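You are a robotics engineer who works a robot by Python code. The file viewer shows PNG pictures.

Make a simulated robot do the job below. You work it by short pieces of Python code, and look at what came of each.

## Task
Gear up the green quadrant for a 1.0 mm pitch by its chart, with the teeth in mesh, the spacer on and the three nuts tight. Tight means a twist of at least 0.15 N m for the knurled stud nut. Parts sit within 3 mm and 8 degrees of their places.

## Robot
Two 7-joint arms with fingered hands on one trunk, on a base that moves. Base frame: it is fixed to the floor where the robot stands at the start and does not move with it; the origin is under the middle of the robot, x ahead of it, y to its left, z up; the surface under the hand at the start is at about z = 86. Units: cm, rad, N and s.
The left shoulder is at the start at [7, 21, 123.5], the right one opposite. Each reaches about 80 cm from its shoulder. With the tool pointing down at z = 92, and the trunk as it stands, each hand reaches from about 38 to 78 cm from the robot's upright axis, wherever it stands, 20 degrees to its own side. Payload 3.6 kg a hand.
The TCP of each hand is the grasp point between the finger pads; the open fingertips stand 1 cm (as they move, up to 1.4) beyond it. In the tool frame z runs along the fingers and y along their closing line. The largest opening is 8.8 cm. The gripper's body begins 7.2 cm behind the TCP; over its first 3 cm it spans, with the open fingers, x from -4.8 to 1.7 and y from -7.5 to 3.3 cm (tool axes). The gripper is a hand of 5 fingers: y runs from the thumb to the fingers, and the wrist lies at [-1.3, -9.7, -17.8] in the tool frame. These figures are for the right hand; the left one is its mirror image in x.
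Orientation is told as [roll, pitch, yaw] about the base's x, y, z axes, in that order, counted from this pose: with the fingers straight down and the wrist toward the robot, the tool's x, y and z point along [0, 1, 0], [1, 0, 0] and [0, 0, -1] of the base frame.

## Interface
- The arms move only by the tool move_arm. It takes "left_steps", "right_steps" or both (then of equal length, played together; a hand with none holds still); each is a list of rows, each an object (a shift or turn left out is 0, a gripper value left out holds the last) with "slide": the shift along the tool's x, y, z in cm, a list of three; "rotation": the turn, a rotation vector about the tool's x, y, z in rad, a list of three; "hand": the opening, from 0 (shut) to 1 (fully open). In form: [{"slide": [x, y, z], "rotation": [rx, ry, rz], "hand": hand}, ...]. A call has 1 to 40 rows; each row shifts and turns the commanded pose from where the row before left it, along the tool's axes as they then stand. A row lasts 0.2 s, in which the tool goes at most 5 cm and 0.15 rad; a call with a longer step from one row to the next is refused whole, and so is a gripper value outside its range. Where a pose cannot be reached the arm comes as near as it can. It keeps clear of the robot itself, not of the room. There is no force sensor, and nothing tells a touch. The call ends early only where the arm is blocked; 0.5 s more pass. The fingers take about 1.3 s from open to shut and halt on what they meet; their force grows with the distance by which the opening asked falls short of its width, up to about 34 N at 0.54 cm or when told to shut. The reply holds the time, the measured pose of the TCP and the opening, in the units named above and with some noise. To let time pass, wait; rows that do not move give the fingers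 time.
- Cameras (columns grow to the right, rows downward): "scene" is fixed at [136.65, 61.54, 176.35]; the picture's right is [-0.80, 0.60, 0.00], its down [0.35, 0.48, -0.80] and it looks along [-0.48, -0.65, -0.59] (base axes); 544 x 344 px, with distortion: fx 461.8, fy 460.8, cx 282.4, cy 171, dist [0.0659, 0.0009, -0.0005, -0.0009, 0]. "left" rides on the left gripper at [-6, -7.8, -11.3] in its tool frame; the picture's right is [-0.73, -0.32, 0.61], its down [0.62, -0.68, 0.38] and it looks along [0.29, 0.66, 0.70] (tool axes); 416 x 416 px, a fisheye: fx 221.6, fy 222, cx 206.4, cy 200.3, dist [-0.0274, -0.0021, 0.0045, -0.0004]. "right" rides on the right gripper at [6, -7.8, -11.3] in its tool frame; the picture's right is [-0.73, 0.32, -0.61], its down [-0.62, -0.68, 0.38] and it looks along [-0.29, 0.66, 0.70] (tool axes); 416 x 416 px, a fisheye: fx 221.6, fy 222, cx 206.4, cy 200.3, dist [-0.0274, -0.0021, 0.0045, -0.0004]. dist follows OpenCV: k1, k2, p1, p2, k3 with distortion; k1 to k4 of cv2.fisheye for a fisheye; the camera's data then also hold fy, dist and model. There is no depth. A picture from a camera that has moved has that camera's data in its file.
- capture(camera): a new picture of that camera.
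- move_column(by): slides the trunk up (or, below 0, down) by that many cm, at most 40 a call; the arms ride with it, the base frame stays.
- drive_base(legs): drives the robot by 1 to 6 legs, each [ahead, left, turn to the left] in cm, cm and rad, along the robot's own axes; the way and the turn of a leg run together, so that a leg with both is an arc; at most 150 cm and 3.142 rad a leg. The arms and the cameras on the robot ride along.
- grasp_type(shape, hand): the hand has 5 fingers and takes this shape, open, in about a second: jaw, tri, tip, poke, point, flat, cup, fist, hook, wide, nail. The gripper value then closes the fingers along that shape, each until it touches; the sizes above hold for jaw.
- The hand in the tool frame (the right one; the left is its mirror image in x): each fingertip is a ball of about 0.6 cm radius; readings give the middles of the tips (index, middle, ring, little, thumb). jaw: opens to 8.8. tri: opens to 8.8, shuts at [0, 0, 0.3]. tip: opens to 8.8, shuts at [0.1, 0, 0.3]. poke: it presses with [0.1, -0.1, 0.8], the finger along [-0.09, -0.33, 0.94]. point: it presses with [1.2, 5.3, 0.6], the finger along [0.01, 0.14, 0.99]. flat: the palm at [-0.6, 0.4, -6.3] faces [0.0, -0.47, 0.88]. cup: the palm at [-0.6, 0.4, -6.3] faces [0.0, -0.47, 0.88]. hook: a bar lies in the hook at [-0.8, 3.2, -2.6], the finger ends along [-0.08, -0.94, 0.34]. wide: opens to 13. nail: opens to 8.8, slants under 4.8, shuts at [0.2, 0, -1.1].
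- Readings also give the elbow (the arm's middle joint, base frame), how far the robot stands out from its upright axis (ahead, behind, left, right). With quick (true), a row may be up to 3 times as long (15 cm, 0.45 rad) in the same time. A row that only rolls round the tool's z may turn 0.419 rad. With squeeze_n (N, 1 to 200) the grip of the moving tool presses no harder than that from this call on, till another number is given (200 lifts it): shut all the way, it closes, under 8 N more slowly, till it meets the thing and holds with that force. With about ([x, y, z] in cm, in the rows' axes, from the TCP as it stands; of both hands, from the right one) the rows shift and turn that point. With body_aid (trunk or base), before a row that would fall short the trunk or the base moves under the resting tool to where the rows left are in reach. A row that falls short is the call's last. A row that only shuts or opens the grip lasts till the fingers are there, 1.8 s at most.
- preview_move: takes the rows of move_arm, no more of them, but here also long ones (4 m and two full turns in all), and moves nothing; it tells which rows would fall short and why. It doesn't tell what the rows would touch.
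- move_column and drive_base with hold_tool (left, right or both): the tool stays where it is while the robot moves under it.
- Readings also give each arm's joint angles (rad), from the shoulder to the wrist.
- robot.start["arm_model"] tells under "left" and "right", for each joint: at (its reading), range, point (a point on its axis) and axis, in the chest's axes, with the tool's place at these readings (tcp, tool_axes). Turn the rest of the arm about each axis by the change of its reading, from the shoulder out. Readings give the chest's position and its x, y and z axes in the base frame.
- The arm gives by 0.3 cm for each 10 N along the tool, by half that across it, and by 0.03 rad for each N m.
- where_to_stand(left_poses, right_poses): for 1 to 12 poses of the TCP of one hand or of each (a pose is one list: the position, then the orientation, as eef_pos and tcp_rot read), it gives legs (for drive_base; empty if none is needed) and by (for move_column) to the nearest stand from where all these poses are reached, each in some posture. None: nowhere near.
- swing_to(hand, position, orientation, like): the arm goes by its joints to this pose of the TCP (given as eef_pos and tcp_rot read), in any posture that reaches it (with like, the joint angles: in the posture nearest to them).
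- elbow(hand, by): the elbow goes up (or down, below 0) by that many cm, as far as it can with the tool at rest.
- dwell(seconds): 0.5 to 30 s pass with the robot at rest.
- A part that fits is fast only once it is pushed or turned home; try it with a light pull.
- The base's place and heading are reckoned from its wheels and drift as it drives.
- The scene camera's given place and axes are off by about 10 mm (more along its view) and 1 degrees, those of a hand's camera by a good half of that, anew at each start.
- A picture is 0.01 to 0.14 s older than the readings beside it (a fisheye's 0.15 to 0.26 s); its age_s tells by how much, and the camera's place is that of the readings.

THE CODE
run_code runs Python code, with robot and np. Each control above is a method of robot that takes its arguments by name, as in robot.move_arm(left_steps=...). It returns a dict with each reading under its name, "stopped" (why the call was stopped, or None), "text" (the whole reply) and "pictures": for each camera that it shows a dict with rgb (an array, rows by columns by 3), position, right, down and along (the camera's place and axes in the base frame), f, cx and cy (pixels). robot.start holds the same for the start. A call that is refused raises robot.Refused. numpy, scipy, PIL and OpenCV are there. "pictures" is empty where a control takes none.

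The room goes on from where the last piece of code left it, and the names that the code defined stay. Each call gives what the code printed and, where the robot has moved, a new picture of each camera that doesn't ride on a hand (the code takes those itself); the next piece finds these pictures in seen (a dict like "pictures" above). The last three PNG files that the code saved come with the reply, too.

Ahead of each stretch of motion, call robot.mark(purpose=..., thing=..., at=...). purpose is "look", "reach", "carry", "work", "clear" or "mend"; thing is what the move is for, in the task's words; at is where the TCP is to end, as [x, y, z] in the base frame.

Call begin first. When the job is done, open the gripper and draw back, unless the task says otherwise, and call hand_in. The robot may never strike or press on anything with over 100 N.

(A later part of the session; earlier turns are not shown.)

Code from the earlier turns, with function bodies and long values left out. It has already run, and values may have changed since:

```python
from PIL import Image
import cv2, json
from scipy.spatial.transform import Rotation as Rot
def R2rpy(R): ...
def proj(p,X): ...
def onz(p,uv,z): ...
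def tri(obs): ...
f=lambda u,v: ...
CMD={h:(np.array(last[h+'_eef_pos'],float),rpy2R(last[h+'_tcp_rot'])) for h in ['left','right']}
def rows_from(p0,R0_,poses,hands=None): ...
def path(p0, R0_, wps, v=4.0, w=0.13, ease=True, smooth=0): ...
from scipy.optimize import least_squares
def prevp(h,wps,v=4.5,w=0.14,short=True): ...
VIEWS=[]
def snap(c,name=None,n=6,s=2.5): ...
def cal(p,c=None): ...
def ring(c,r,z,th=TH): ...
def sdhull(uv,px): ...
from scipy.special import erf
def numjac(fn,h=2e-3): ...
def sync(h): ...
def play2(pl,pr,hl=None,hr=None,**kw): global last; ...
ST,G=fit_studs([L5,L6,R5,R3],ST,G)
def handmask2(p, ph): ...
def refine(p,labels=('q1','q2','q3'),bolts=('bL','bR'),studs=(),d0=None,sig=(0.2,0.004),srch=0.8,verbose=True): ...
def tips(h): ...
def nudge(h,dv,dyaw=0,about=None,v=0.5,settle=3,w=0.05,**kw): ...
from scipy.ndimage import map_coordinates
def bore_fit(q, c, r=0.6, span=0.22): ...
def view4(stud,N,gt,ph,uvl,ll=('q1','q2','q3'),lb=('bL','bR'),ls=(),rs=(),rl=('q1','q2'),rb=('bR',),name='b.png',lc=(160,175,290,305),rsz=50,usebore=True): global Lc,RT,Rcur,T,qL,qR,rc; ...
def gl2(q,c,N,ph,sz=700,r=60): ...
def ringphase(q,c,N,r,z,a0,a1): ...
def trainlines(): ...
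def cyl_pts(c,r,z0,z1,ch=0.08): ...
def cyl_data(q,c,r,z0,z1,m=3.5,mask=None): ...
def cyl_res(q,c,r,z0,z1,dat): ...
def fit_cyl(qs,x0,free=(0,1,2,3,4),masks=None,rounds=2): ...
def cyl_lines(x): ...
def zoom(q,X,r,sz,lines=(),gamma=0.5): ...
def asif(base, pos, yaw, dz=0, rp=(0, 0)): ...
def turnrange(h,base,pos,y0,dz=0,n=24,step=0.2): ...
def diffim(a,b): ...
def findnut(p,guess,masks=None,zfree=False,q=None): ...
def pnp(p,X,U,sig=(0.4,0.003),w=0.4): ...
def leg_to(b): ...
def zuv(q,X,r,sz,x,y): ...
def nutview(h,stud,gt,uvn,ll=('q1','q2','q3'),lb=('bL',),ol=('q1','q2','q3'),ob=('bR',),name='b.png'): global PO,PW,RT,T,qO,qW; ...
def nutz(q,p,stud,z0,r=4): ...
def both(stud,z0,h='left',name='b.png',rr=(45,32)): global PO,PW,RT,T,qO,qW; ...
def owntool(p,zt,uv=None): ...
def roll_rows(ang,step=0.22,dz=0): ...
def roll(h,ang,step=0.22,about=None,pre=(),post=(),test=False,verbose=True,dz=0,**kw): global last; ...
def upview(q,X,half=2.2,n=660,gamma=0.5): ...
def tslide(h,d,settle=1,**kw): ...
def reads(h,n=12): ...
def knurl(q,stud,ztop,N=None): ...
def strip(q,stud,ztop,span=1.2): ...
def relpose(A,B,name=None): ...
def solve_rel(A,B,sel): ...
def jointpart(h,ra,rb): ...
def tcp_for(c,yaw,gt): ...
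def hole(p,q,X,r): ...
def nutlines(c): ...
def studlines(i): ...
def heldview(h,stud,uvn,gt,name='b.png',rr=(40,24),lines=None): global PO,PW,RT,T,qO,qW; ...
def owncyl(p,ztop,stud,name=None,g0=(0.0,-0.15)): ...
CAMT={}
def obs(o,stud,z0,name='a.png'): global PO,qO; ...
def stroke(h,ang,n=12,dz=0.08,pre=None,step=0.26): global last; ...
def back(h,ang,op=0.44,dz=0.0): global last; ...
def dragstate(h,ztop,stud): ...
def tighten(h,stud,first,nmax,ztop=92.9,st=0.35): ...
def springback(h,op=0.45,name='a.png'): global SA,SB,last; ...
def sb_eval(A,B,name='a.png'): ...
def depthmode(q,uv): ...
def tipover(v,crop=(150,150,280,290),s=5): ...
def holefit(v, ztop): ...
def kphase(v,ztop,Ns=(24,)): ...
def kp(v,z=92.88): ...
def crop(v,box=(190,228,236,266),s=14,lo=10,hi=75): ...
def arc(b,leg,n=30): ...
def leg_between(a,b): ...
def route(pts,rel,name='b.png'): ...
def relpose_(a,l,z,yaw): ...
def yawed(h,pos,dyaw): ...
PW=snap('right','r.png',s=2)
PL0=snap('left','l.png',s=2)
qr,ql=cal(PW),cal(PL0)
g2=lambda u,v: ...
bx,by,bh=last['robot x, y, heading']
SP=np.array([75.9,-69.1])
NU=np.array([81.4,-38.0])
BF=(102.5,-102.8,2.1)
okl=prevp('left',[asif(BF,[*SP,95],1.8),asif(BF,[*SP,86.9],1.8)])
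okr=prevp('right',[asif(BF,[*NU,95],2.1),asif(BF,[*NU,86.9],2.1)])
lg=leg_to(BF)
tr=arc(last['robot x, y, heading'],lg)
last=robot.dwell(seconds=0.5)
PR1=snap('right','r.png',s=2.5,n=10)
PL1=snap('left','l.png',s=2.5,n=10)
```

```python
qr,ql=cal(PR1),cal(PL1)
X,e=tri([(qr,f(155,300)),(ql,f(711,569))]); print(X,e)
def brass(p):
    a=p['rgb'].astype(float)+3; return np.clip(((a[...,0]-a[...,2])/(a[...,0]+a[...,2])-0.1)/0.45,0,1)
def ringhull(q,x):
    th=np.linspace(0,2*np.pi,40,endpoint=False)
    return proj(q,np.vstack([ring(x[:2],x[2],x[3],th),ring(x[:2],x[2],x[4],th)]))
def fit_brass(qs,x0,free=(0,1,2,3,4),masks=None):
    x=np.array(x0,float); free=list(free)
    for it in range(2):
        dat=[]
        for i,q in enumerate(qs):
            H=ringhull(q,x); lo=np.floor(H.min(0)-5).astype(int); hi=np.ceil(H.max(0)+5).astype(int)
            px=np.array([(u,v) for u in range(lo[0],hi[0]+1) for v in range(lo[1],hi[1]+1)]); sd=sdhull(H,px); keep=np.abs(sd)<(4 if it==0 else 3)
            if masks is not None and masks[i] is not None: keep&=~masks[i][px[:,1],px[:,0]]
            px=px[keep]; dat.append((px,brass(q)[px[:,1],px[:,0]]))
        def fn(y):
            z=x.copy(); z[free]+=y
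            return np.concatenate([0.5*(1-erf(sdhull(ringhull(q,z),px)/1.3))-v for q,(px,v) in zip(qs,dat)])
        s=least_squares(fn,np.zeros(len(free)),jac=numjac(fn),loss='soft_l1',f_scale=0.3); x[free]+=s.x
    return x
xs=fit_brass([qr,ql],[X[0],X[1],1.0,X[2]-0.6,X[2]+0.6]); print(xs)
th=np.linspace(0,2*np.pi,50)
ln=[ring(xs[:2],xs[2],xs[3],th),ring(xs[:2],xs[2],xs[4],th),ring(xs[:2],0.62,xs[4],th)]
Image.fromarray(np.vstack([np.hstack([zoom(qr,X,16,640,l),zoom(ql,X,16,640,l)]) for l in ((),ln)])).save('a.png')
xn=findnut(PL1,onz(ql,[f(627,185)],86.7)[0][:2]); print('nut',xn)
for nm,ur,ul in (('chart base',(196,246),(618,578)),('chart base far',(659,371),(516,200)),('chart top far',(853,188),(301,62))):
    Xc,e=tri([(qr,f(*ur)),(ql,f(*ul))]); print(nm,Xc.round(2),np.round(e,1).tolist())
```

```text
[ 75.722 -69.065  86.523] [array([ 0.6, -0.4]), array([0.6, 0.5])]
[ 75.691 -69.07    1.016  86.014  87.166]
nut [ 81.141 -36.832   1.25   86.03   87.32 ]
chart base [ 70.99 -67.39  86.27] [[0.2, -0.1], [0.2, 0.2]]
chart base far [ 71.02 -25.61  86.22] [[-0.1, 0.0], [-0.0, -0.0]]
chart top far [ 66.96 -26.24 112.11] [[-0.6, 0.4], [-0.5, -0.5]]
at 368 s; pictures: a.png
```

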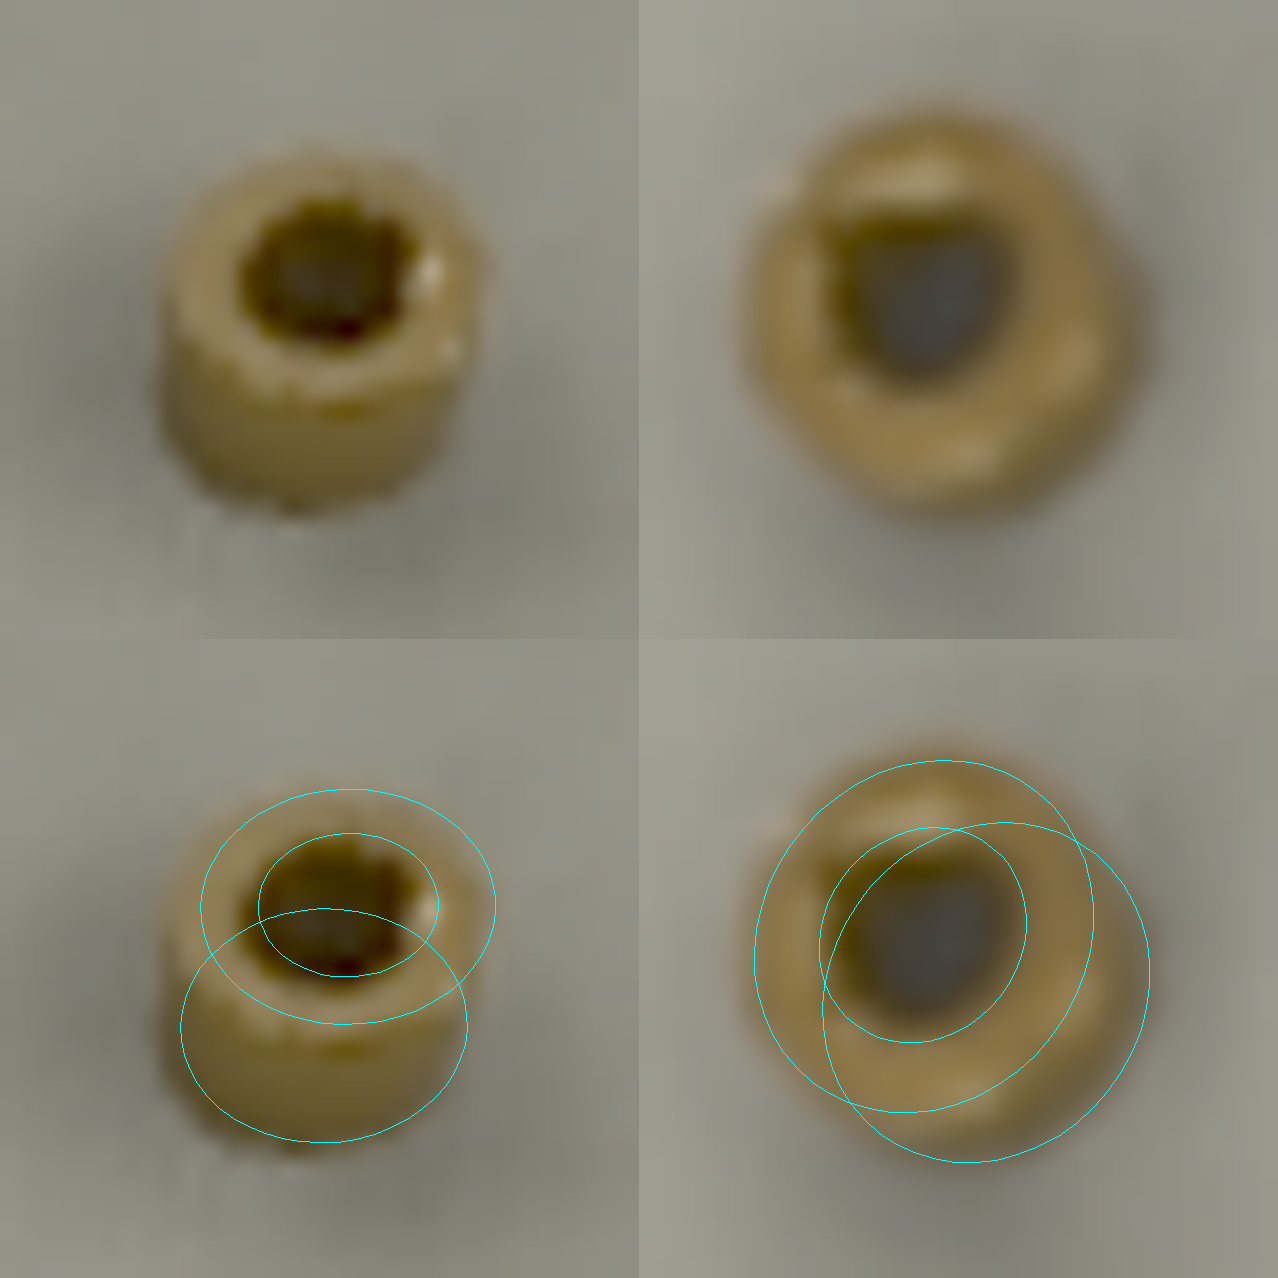

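```python
SP=np.array([75.7,-69.08]); NU=np.array([81.3,-37.4])
gT=np.array([0,-0.17,0])
hL=tcp_for([*SP,89.4],1.84,gT); hR=tcp_for([*NU,90.0],2.15,gT)
pl=path(*CMD['left'],[(hL[0]+[0,0,2.5],hL[1]),hL],1.2,0.1,smooth=1.2); pr=path(*CMD['right'],[(hR[0]+[0.5,-1,3],hR[1]),hR],3.0,0.1,smooth=1.0)
n=max(len(pl),len(pr))+2; pl+=[pl[-1]]*(n-len(pl)); pr+=[pr[-1]]*(n-len(pr))
t=robot.preview_move(left_steps=rows_from(*CMD['left'],pl),right_steps=rows_from(*CMD['right'],pr))['text'].split('\n')[0]; print(n,t)
robot.mark(purpose='reach',thing='brass spacer and nut for stud 1',at=[*SP,87.0])
if 'every row' in t:
    play2(pl,pr,0.46,0.48)
    PR2=snap('right','r.png',s=2,n=8); PL2=snap('left','l.png',s=2,n=8)
    def intool(p,X): return CAMT[p['name']]+p['R'].T@(np.array(X)-cal(p)['position'])
    x2=fit_brass([cal(PL2)],[*SP,1.05,85.9,87.1],free=(0,1),masks=[handmask2(PL2,PL2)]); print('spacer',x2,intool(PL2,[x2[0],x2[1],87.1]))
    x2b=fit_brass([cal(PL2),ql],[*SP,1.05,85.9,87.1],masks=[handmask2(PL2,PL2),None]); print('two views',x2b)
    xn2=findnut(PR2,NU,masks=[handmask2(PR2,PR2)]); print('nut',xn2,intool(PR2,[xn2[0],xn2[1],87.35]))
    ln=[ring(x2[:2],x2[2],x2[3],th),ring(x2[:2],x2[2],x2[4],th),ring(x2[:2],0.62,x2[4],th)]
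    Image.fromarray(np.hstack([zoom(cal(PL2),[*SP,87.5],45,660,ln),zoom(cal(PR2),[*NU,87.8],45,660,cyl_lines(xn2))])).save('a.png')
```

```text
13 every row is in reach
left t 371.1 pos [ 75.69 -68.72  89.55] rpy [-0.006, -0.002, 1.836] err [0.035 0.196 0.15 ] rerr [0.004, -0.005, -0.004] w 4.01 stop None
   q [1.541, 0.475, -2.121, 2.166, -2.648, 1.168, -1.356] elbow [53.97, -90.37, 120.7]
right t 371.1 pos [ 81.21 -37.21  90.17] rpy [-0.002, 0.0, 2.151] err [0.003 0.048 0.17 ] rerr [0.001, -0.002, 0.001] w 4.27 stop None
   q [1.585, 0.55, -2.114, 1.321, -2.112, 0.661, -1.955] elbow [111.32, -54.62, 121.73]
spacer [ 75.734 -68.941   1.05   85.9    87.1  ] [ 0.114 -0.465  2.501]
two views [ 75.549 -68.796   1.043  85.53   86.75 ]
nut [ 81.408 -37.08    1.25   86.03   87.32 ] [-0.317 -0.035  2.796]
at 371 s; pictures: scene, r.png, l.png, a.png
```

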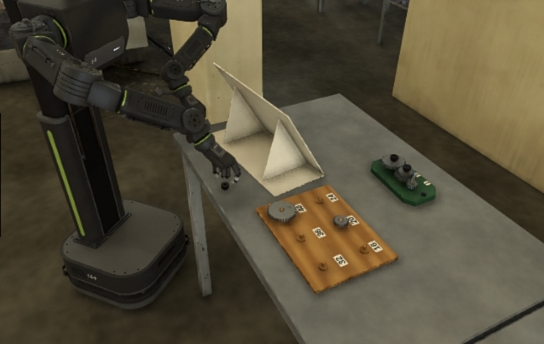

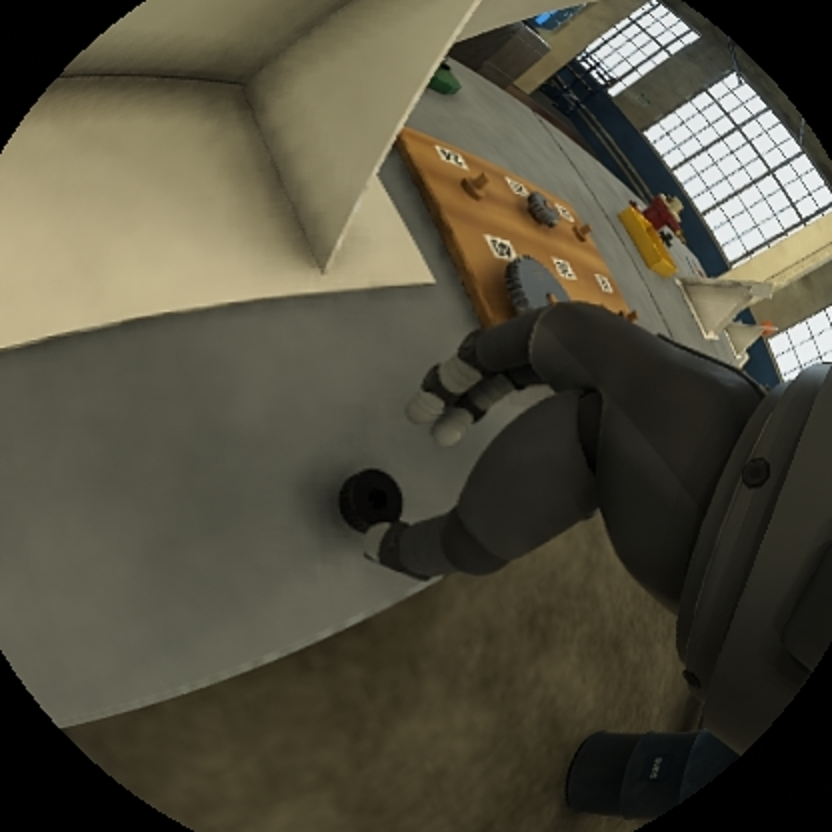

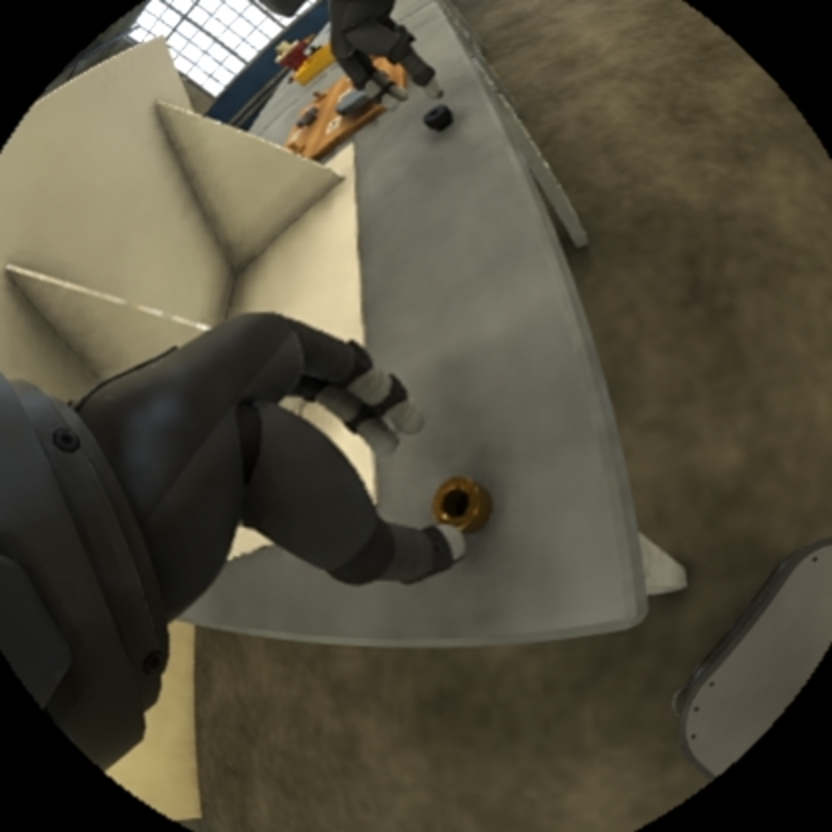

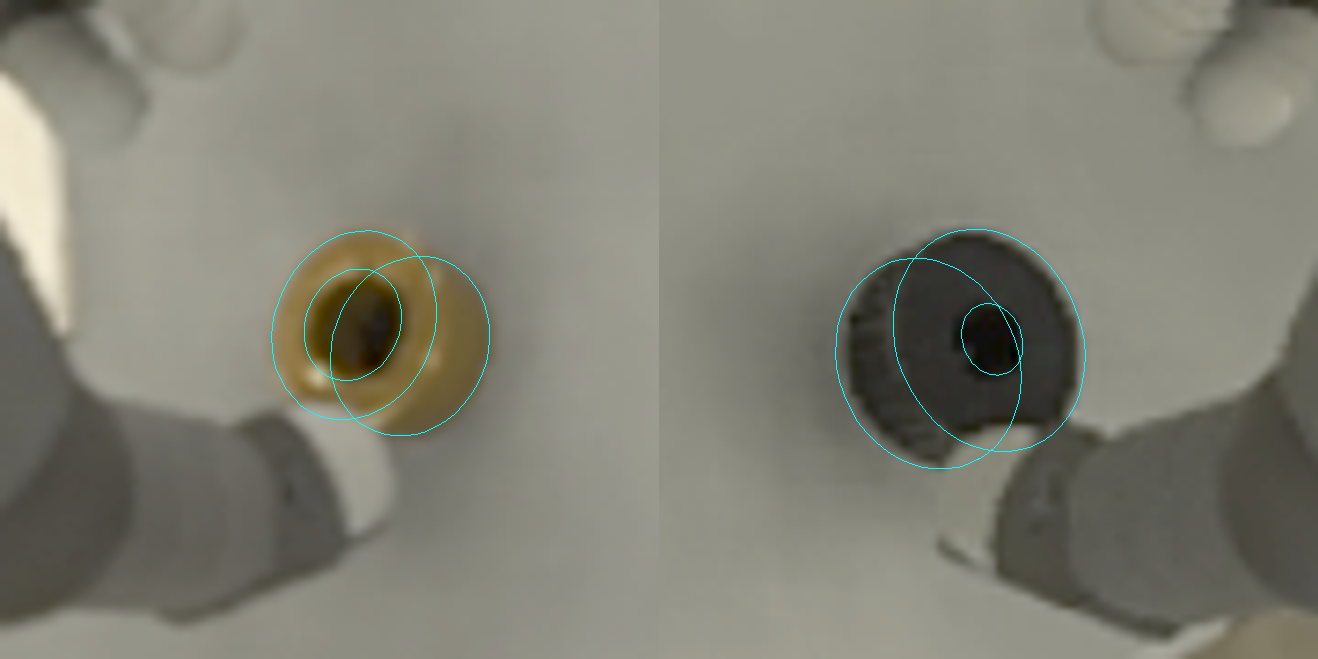

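```python
q2l,q2r=cal(PL2),cal(PR2); mL=handmask2(PL2,PL2); mR=handmask2(PR2,PR2)
print('spacer R1+L2',fit_brass([qr,q2l],[*SP,1.05,85.9,87.1],masks=[None,mL]))
print('spacer all',fit_brass([qr,ql,q2l],[*SP,1.05,85.9,87.1],masks=[None,None,mL]))
print('nut R2+L2',fit_cyl([q2r,q2l],[81.4,-37.1,1.24,86.1,87.35],masks=[mR,None]))
print('nut R2+L1',fit_cyl([q2r,ql],[81.4,-37.1,1.24,86.1,87.35],masks=[mR,None]))
print('nut size only',fit_cyl([q2r],[81.4,-37.1,1.24,86.1,87.35],free=(0,1,2,3),masks=[mR]))
v=VIEWS[175]; print('on stud 3, same fit',fit_cyl([refine(v,labels=('q2','q3'),bolts=('bR',),verbose=False)],[*ST[2],1.24,91.65,92.9],free=(0,1,2,3),masks=[handmask2(v,v)]))
for p in (PL1,PL2,PR1,PR2): print(p['name'],p['R'].T@(cal(p)['position']-p['tcp'])-CAMT[p['name']])
Xc,e=tri([(q2r,g2(434,283)),(q2l,g2(353,143))]); print('chart base far',Xc,e)
Xc,e=tri([(q2r,g2(434,283)),(qr,f(659,371))]); print('chart base far RR',Xc,e)
```

```text
spacer R1+L2 [ 75.988 -69.119   0.994  86.334  87.514]
spacer all [ 75.733 -69.003   1.045  86.032  87.107]
nut R2+L2 [ 81.325 -37.162   1.158  86.12   87.505]
nut R2+L1 [ 81.307 -37.193   1.139  86.149  87.564]
nut size only [ 81.345 -37.047   1.173  85.939  87.35 ]
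on stud 3, same fit [ 35.674 -13.573   1.258  91.674  92.9  ]
left [-0.024  0.355 -0.07 ]
left [-0.083  0.235 -0.051]
right [ 0.041  0.116 -0.136]
right [0.086 0.035 0.025]
chart base far [ 71.006 -25.048  85.932] [array([-0.1, -0.5]), array([ 0.2, -0.1])]
chart base far RR [ 71.481 -26.245  86.657] [array([-0.8, -0.2]), array([0.4, 0.2])]
at 371 s; pictures: none, as the robot has not moved
```

```python
old=[v for v in VIEWS[:110] if v['name'] in('right','left') and v['tcp'][2]<91]
for v in old[-12:]: print(v['id'],v['name'],v['tcp'],round(R2rpy(v['R'])[2],2),v['w'])
def edgefit(p,c,ztop,R=1.2,h=1.05):
    # radius of the nut's outline from the half-way grey level along rays
    q=cal(p); g=p['rgb'].astype(float).mean(-1); m=handmask2(p,p)
    H=ringhull(q,[c[0],c[1],R,ztop-h,ztop]); cen=H.mean(0); pts=[]
    for a in np.linspace(0,2*np.pi,72,endpoint=False):
        d=np.array([np.cos(a),np.sin(a)]); s=np.arange(5,30,0.1); P=cen+s[:,None]*d; i0=np.argmin(np.abs(sdhull(H,P)))
        P=P[max(i0-40,0):i0+40]
        if m[np.round(P[:,1]).astype(int),np.round(P[:,0]).astype(int)].any(): continue
        v=map_coordinates(g,[P[:,1],P[:,0]],order=1); mid=(v[:8].mean()+v[-8:].mean())/2
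        if v[-8:].mean()-v[:8].mean()<15: continue
        pts.append(P[np.argmax(v>mid)])
    pts=np.array(pts)
    fn=lambda y:sdhull(ringhull(q,[c[0]+y[0],c[1]+y[1],R,ztop+y[2]-h,ztop+y[2]]),pts)
    s=least_squares(fn,np.zeros(3),jac=numjac(fn),loss='soft_l1',f_scale=0.3); X=np.array([c[0],c[1],ztop])+s.x
    return X,intool(p,X),len(pts),np.abs(fn(s.x)).mean().round(2)
print(edgefit(PR2,[81.4,-37.08],87.35))
for i in (164,166,168,173,175,153):
    v=VIEWS[i]; c,_=holefit(v,92.9); print(i,edgefit(v,c,92.9))
```

```text
44 left [79.7   4.84 88.32] -0.41 7.87
45 left [79.44  4.83 88.73] -0.41 5.39
46 left [79.68  4.76 90.99] -0.41 5.31
55 left [36.02 -7.85 89.98] -0.69 5.29
61 left [ 64.11 -15.06  88.78] -0.9 6.7
62 left [ 64.04 -14.95  90.82] -0.9 3.87
72 left [78.32 -6.01 88.46] -0.4 8.62
87 left [90.06  1.17 89.42] -0.3 4.16
88 left [89.62  1.21 86.96] -0.3 4.16
89 left [89.86  1.07 89.01] -0.3 1.52
92 right [ 31.52 -32.18  89.45] 0.71 4.21
93 right [ 31.52 -32.31  89.17] 0.7 1.58
(array([ 81.353, -37.411,  87.711]), array([-0.091, -0.282,  2.434]), 60, np.float64(0.18))
164 (array([ 35.673, -13.76 ,  93.351]), array([ 0.094, -0.338, -0.646]), 44, np.float64(0.43))
166 (array([ 35.537, -13.712,  93.163]), array([ 0.062, -0.391, -0.779]), 45, np.float64(0.47))
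168 (array([ 35.48 , -13.839,  93.199]), array([ 0.013, -0.488, -0.765]), 54, np.float64(0.31))
173 (array([ 35.42 , -13.722,  93.197]), array([-0.092, -0.55 , -0.802]), 56, np.float64(0.22))
175 (array([ 35.371, -14.026,  93.415]), array([ 0.055, -0.516, -0.865]), 53, np.float64(0.33))
153 (array([ 35.356, -13.521,  93.314]), array([ 0.06 , -0.503, -0.738]), 45, np.float64(0.21))
at 371 s; pictures: none, as the robot has not moved
```

```python
def slide2(dl,dr,v=0.8,settle=3,hl=None,hr=None,lead=0.5):
    ps={}
    for h,d in (('left',dl),('right',dr)):
        p,R=CMD[h]; d=np.array(d,float)
        ps[h]=path(p,R,[(p+R@(d*[1,1,lead]),R),(p+R@d,R)],v,0.1) if np.linalg.norm(d)>0 else [CMD[h]]
    n=max(map(len,ps.values()))+settle
    return play2(*[ps[h]+[ps[h][-1]]*(n-len(ps[h])) for h in ('left','right')],hl,hr)
slide2([0.085,-0.365,2.55],[-0.32,0.12,3.0])
PR3=snap('right',n=8); PL3=snap('left',n=8)
x3=fit_brass([cal(PL3)],[*SP,1.05,85.9,87.1],free=(0,1),masks=[handmask2(PL3,PL3)]); print('spacer',x3,intool(PL3,[x3[0],x3[1],87.1]))
t,xn3=owncyl(PR3,87.35,0); print('nut',xn3,t, edgefit(PR3,xn3[:2],87.35))
ln=[ring(x3[:2],x3[2],x3[3],th),ring(x3[:2],x3[2],x3[4],th),ring(x3[:2],0.62,x3[4],th)]
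Image.fromarray(np.hstack([zoom(cal(PL3),[*SP,87.0],55,660,ln),zoom(cal(PR3),[*NU,87.0],55,660,cyl_lines(xn3))])).save('a.png'); tips('left'); tips('right')
```

```text
left t 372.8 pos [ 75.56 -69.22  87.04] rpy [-0.006, -0.002, 1.836] err [-0.11   0.071  0.19 ] rerr [0.004, -0.005, -0.004] w 3.98 stop None
   q [1.48, 0.471, -2.149, 2.131, -2.726, 1.155, -1.335] elbow [54.13, -90.27, 119.01]
right t 372.8 pos [ 81.29 -36.93  87.1 ] rpy [-0.002, -0.002, 2.151] err [-0.119  0.052  0.1  ] rerr [0.003, -0.001, 0.001] w 4.27 stop None
   q [1.515, 0.524, -2.115, 1.248, -2.154, 0.611, -1.937] elbow [110.73, -54.82, 119.86]
spacer [ 75.819 -68.925   1.05   85.9    87.1  ] [-0.12   0.057 -0.007]
nut [ 81.475 -37.036   1.22   86.25   87.35 ] [-0.07  -0.221 -0.239] (array([ 81.432, -37.484,  87.783]), array([ 0.211, -0.571, -0.674]), 57, np.float64(0.22))
   w 3.98 tips [[-0.7, 2.58, 0.35], [0.8, 2.61, 0.35], [-0.01, -2.56, 0.24]]
   w 4.27 tips [[0.71, 2.7, 0.31], [-0.68, 2.65, 0.31], [-0.05, -2.76, 0.26]]
at 373 s; pictures: scene, a.png
```

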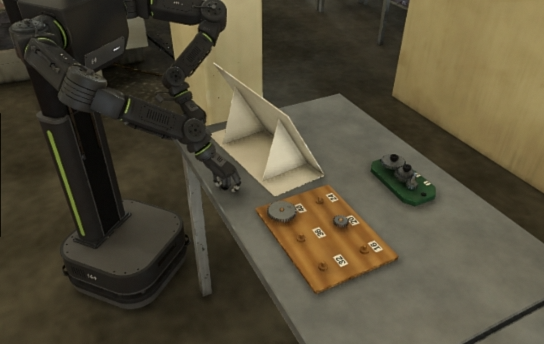

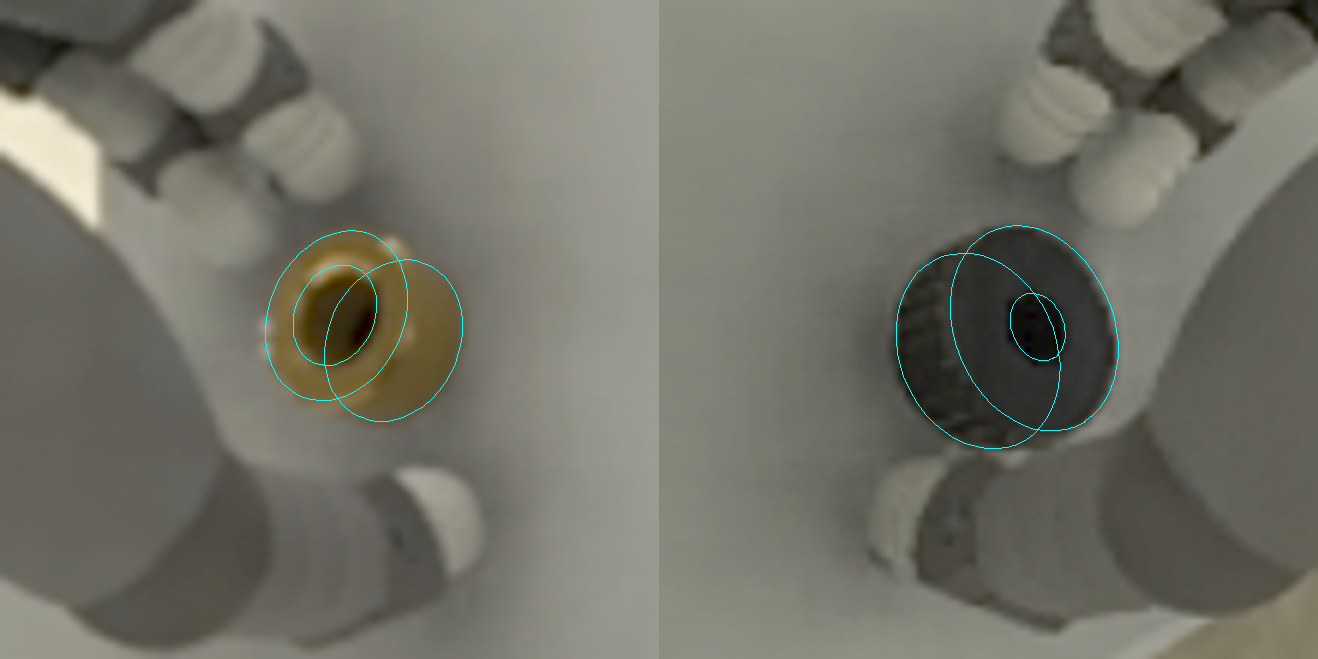

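```python
tslide('left',[-0.1,0.13,0.13],settle=0)
last=robot.move_arm(left_steps=[{'hand':0}],right_steps=[{'hand':0}],squeeze_n=12); tips('left'); tips('right')
robot.mark(purpose='carry',thing='brass spacer and nut for stud 1',at=[38.3,-3.1,91.1])
slide2([0,0,-2.5],[0,0,-2.5],v=0.7,settle=2); tips('left'); tips('right')
PR4=snap('right',n=8); PL4=snap('left',n=8)
Image.fromarray(np.hstack([tipover(PL4,(150,180,270,300),5.5),tipover(PR4,(145,180,265,300),5.5)])).save('a.png')
```

```text
left t 373.6 pos [ 75.65 -69.08  87.03] rpy [0.0, 0.0, 1.837] err [-0.082  0.059  0.31 ] rerr [0.0, 0.0, -0.003] w 3.98 stop None
   q [1.48, 0.463, -2.147, 2.122, -2.714, 1.157, -1.34] elbow [54.26, -90.12, 118.96]
   w 1.51 tips [[-0.77, 1.15, 0.24], [0.74, 1.15, 0.29], [-0.04, -1.58, 0.17]]
   w 1.83 tips [[0.71, 1.5, 0.42], [-0.75, 1.45, 0.31], [-0.01, -1.56, 0.19]]
left t 377.0 pos [ 75.86 -69.18  89.11] rpy [0.002, 0.0, 1.839] err [ 0.128 -0.041 -0.11 ] rerr [-0.001, 0.002, -0.001] w 1.44 stop None
   q [1.529, 0.475, -2.121, 2.171, -2.658, 1.182, -1.354] elbow [53.81, -90.69, 120.32]
right t 377.0 pos [ 81.34 -36.92  89.65] rpy [-0.002, -0.002, 2.151] err [-0.069  0.062  0.15 ] rerr [0.003, -0.001, 0.001] w 1.84 stop None
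   q [1.567, 0.548, -2.108, 1.3, -2.117, 0.649, -1.963] elbow [111.3, -54.58, 121.53]
   w 1.44 tips [[-0.76, 1.29, 0.37], [0.74, 1.15, 0.29], [-0.04, -1.58, 0.17]]
   w 1.84 tips [[0.62, 1.46, 0.23], [-0.8, 1.34, 0.23], [-0.01, -1.56, 0.19]]
at 377 s; pictures: scene, a.png
```

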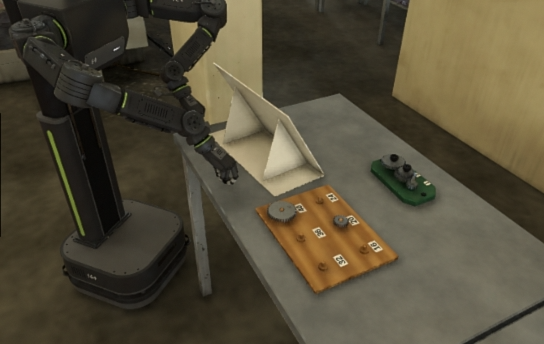

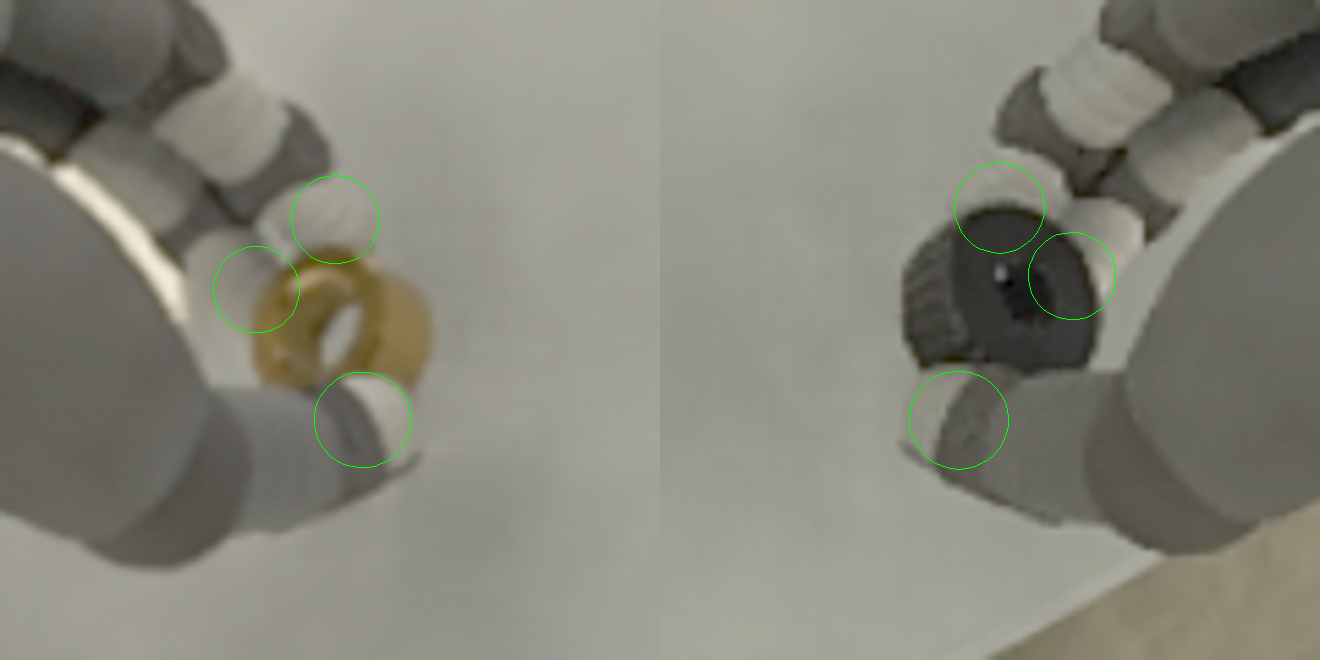

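```python
PL4=snap('left',n=20); q4=cal(PL4)
def toolpt(p,t): return cal(p)['position']+p['R']@(np.array(t,float)-CAMT[p['name']])
g=toolpt(PL4,[0,-0.1,0.1])
x4=fit_brass([q4],[g[0],g[1],1.05,g[2]-1.2,g[2]],free=(0,1),masks=[handmask2(PL4,PL4)]); print(intool(PL4,[x4[0],x4[1],x4[4]]))
def sl(x): return [ring(x[:2],x[2],x[3],th),ring(x[:2],x[2],x[4],th),ring(x[:2],0.6,x[4],th),ring(x[:2],0.6,x[3],th)]
c4=[x4[0],x4[1],x4[4]-0.6]; c3=[x3[0],x3[1],86.5]
Image.fromarray(np.vstack([np.hstack([zoom(cal(PL3),c3,24,640,l3),zoom(q4,c4,24,640,l4)]) for l3,l4 in (((),()),(sl(x3),sl(x4)))])).save('a.png')
```

```text
[ 0.076 -0.027  0.1  ]
at 377 s; pictures: a.png
```

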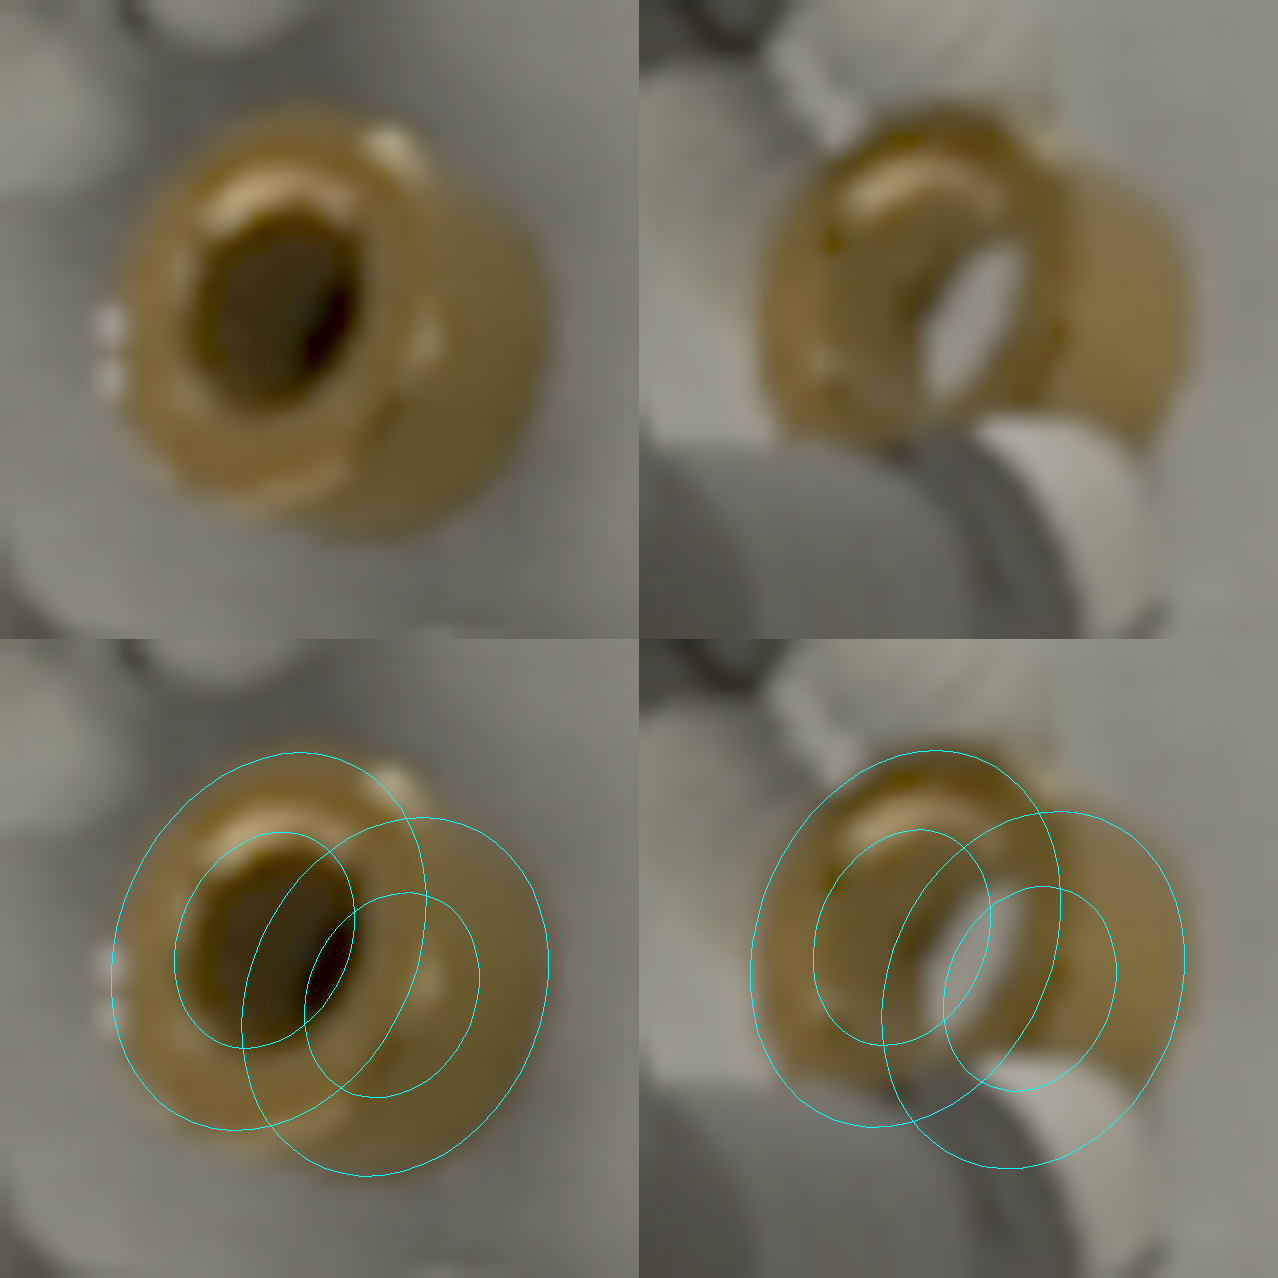

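```python
def creep(A,B,box):
    a=A['rgb'].astype(np.float32); b=B['rgb'].astype(np.float32)
    if A['name']=='left': a=brass(A).astype(np.float32); b=brass(B).astype(np.float32)
    else: a=np.clip(a.mean(-1),0,45).astype(np.float32); b=np.clip(b.mean(-1),0,45).astype(np.float32)
    a=a[box[1]:box[3],box[0]:box[2]]; b=b[box[1]:box[3],box[0]:box[2]]
    Wm=np.eye(2,3,dtype=np.float32); cc,Wm=cv2.findTransformECC(a,b,Wm,cv2.MOTION_TRANSLATION,(3,100,1e-6),None,3); return Wm[:,2].round(2),round(cc,3)
BXL=(190,218,236,252); BXR=(182,210,232,248)
PR4=snap('right',n=12)
last=robot.dwell(seconds=2)
PL5=snap('left',n=20); PR5=snap('right',n=12); print(creep(PL4,PL5,BXL),creep(PR4,PR5,BXR)); tips('left'); tips('right')
```

```text
(array([-0.01, -0.04], dtype=float32), 0.999) (array([0.32, 0.21], dtype=float32), 0.983)
   w 1.44 tips [[-0.76, 1.29, 0.37], [0.74, 1.15, 0.29], [-0.04, -1.58, 0.17]]
   w 1.83 tips [[0.8, 1.54, 0.26], [-0.86, 1.4, 0.36], [-0.1, -1.56, 0.22]]
at 379 s; pictures: scene
```

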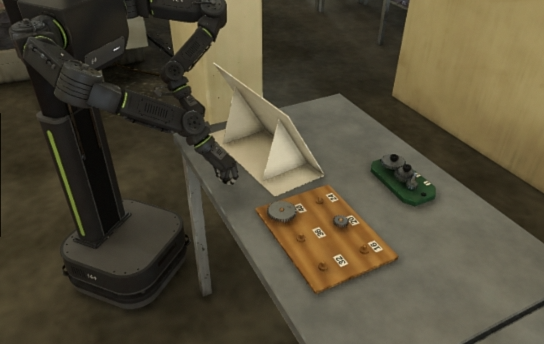

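```python
tL=relpose_(41.3,6,97.5,-0.35); tR=relpose_(41,-17,97.5,0.6)
pl=path(*CMD['left'],[(CMD['left'][0]+[0,0,4],CMD['left'][1]),tL],1.2,0.08,smooth=1.0)
pr=path(*CMD['right'],[(CMD['right'][0]+[1.5,-2.5,5],CMD['right'][1]),tR],2.6,0.09,smooth=1.2)
n=max(len(pl),len(pr))+1; pl+=[pl[-1]]*(n-len(pl)); pr+=[pr[-1]]*(n-len(pr))
t=robot.preview_move(left_steps=rows_from(*CMD['left'],pl),right_steps=rows_from(*CMD['right'],pr))['text'].split('\n')[0]; print(n,t)
if 'every row' in t:
    play2(pl,pr); PL6=snap('left','l.png',n=12,s=2); PR6=snap('right','r.png',n=12,s=2); print(creep(PL4,PL6,BXL),creep(PR4,PR6,BXR)); tips('left'); tips('right')
```

```text
13 every row is in reach
left t 381.9 pos [ 73.36 -70.45  97.45] rpy [0.001, 0.002, 1.788] err [ 0.027  0.247 -0.05 ] rerr [-0.002, 0.001, 0.002] w 1.44 stop None
   q [1.77, 0.635, -2.07, 2.335, -2.426, 1.131, -1.508] elbow [51.32, -94.8, 127.0]
right t 381.9 pos [ 93.03 -58.65  97.63] rpy [-0.007, 0.0, 2.739] err [ 0.113 -0.019  0.13 ] rerr [0.006, -0.003, 0.003] w 1.84 stop None
   q [1.812, 1.175, -2.14, 2.377, -2.278, 0.78, -2.257] elbow [130.09, -58.84, 124.46]
(array([-0.03, -0.13], dtype=float32), 0.991) (array([0.06, 0.42], dtype=float32), 0.954)
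   w 1.44 tips [[-0.76, 1.29, 0.37], [0.74, 1.15, 0.29], [-0.04, -1.58, 0.17]]
   w 1.84 tips [[0.69, 1.44, 0.31], [-0.79, 1.26, 0.29], [-0.01, -1.58, 0.21]]
at 382 s; pictures: scene, l.png, r.png
```

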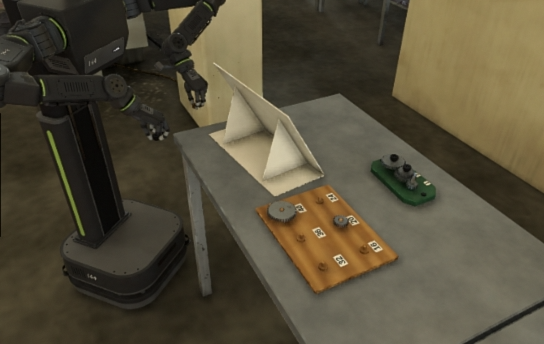

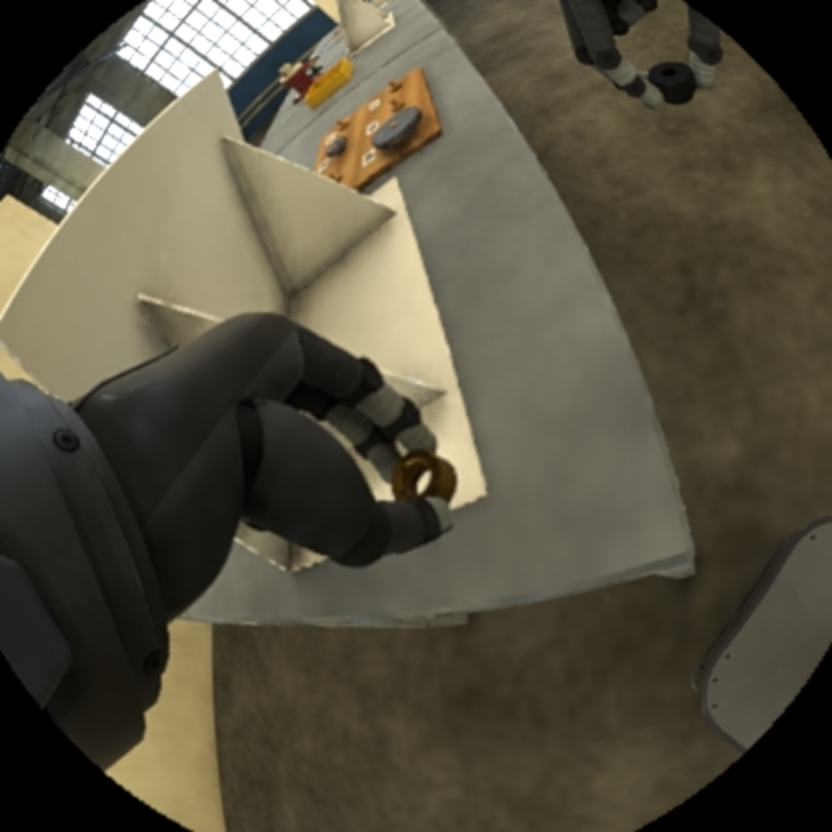

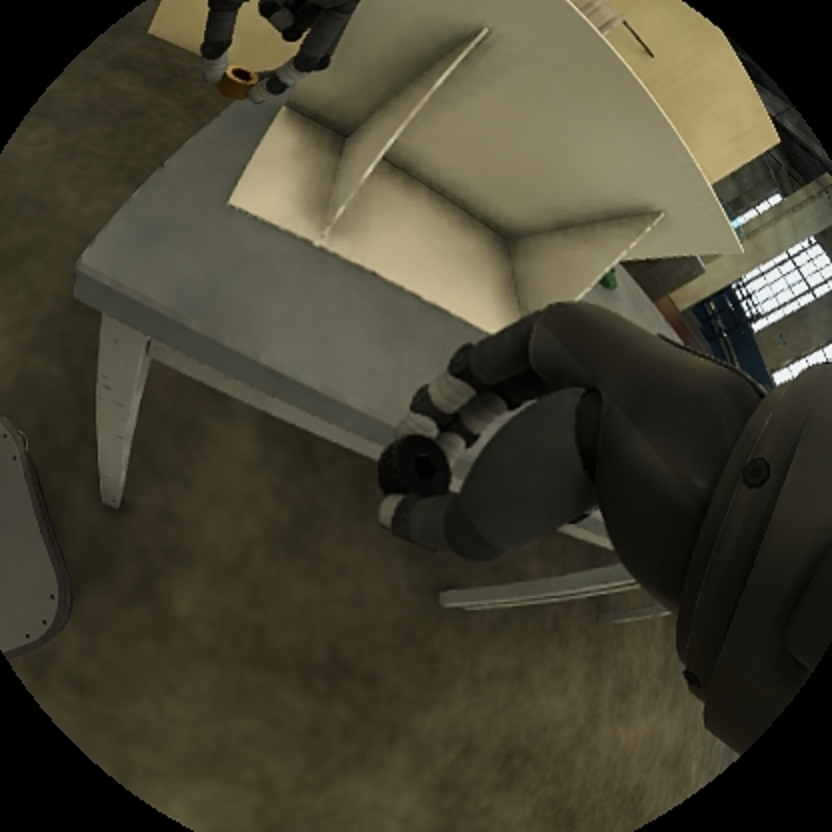

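```python
qa,qb=cal(PL6),cal(PR6)
gs=toolpt(PL6,[0,-0.1,0.1]); gn=toolpt(PR6,[0,0,-0.2])
xs=fit_brass([qa,qb],[gs[0],gs[1],1.05,gs[2]-1.2,gs[2]],masks=[handmask2(PL6,PL6),handmask2(PR6,PL6)]); print(xs,intool(PL6,[xs[0],xs[1],xs[4]]))
cn,e=tri([(qb,hole(PR6,qb,gn,6)),(qa,hole(PL6,qa,gn,3))]); print(intool(PR6,cn),e)
Image.fromarray(np.hstack([upview(qb,gs-[0,0,0.3],3.0),upview(qa,gn-[0,0,0.5],3.0)])).save('a.png')
```

```text
[ 73.919 -70.608   0.801  96.682  98.168] [-0.343 -0.39  -0.656]
[ 0.205 -0.113 -0.257] [array([-4.6,  1.7]), array([-2.7, -2.2])]
at 382 s; pictures: a.png
```

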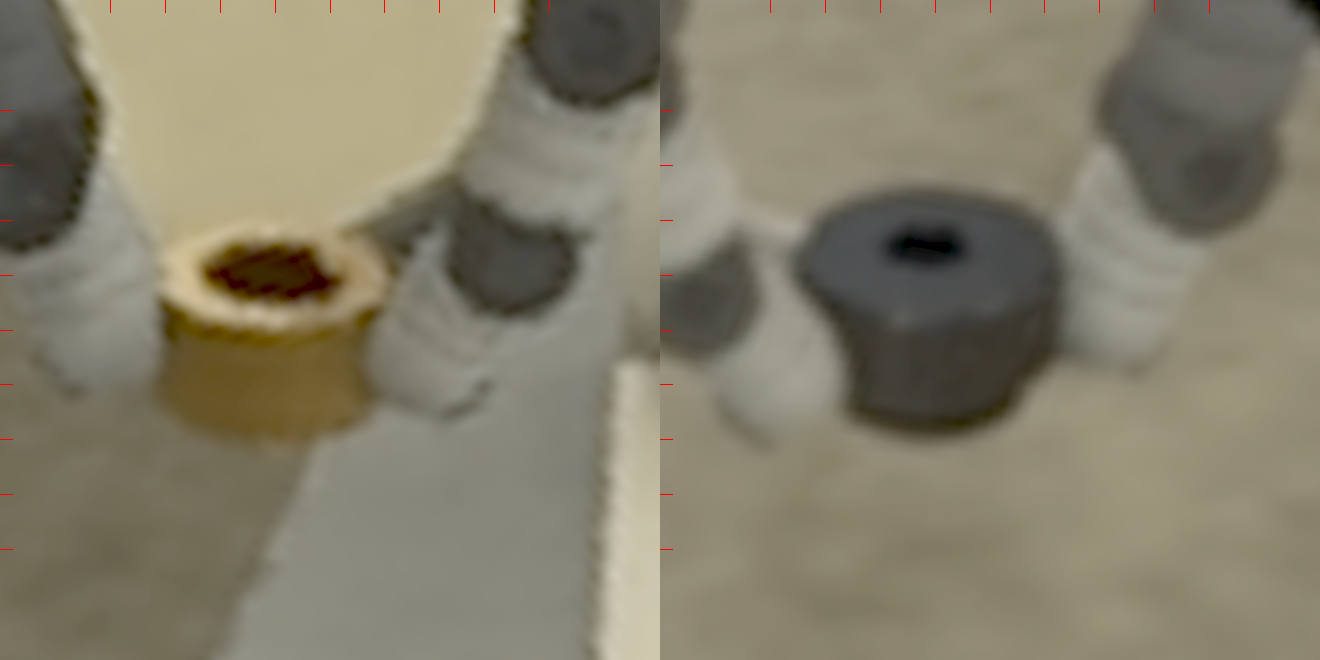

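```python
b0=tuple(last['robot x, y, heading']); pts=[b0,(35,-137,1.12),(-31,-62,0.15)]
legs=[leg_between(a,b) for a,b in zip(pts[:-1],pts[1:])]; print(legs)
tr=np.vstack([arc(a,l) for a,l in zip(pts[:-1],legs)]); print([np.linalg.norm(tr[:,:2]-L,axis=1).min().round(1) for L in ((77,-72),(17,-63))])
last=robot.drive_base(legs=legs); print(last['stopped'],last['robot x, y, heading'],last['clock'])
sync('left'); sync('right'); tips('left'); tips('right')
PL7=snap('left','l.png',n=12,s=2); PR7=snap('right','r.png',n=12,s=2); print(creep(PL4,PL7,BXL))
```

```text
[[-32.2, 70.4, -1.016], [-9.0, 103.5, -0.97]]
[np.float64(38.4), np.float64(45.2)]
None [-29.16, -59.21, 0.103] 391.2
   w 1.4 tips [[-0.9, 1.2, 0.39], [0.81, 1.12, 0.22], [-0.03, -1.43, 0.28]]
   w 1.84 tips [[0.69, 1.44, 0.31], [-0.79, 1.26, 0.29], [-0.01, -1.58, 0.21]]
(array([ 0.06, -0.56], dtype=float32), 0.991)
at 391 s; pictures: scene, l.png, r.png
```

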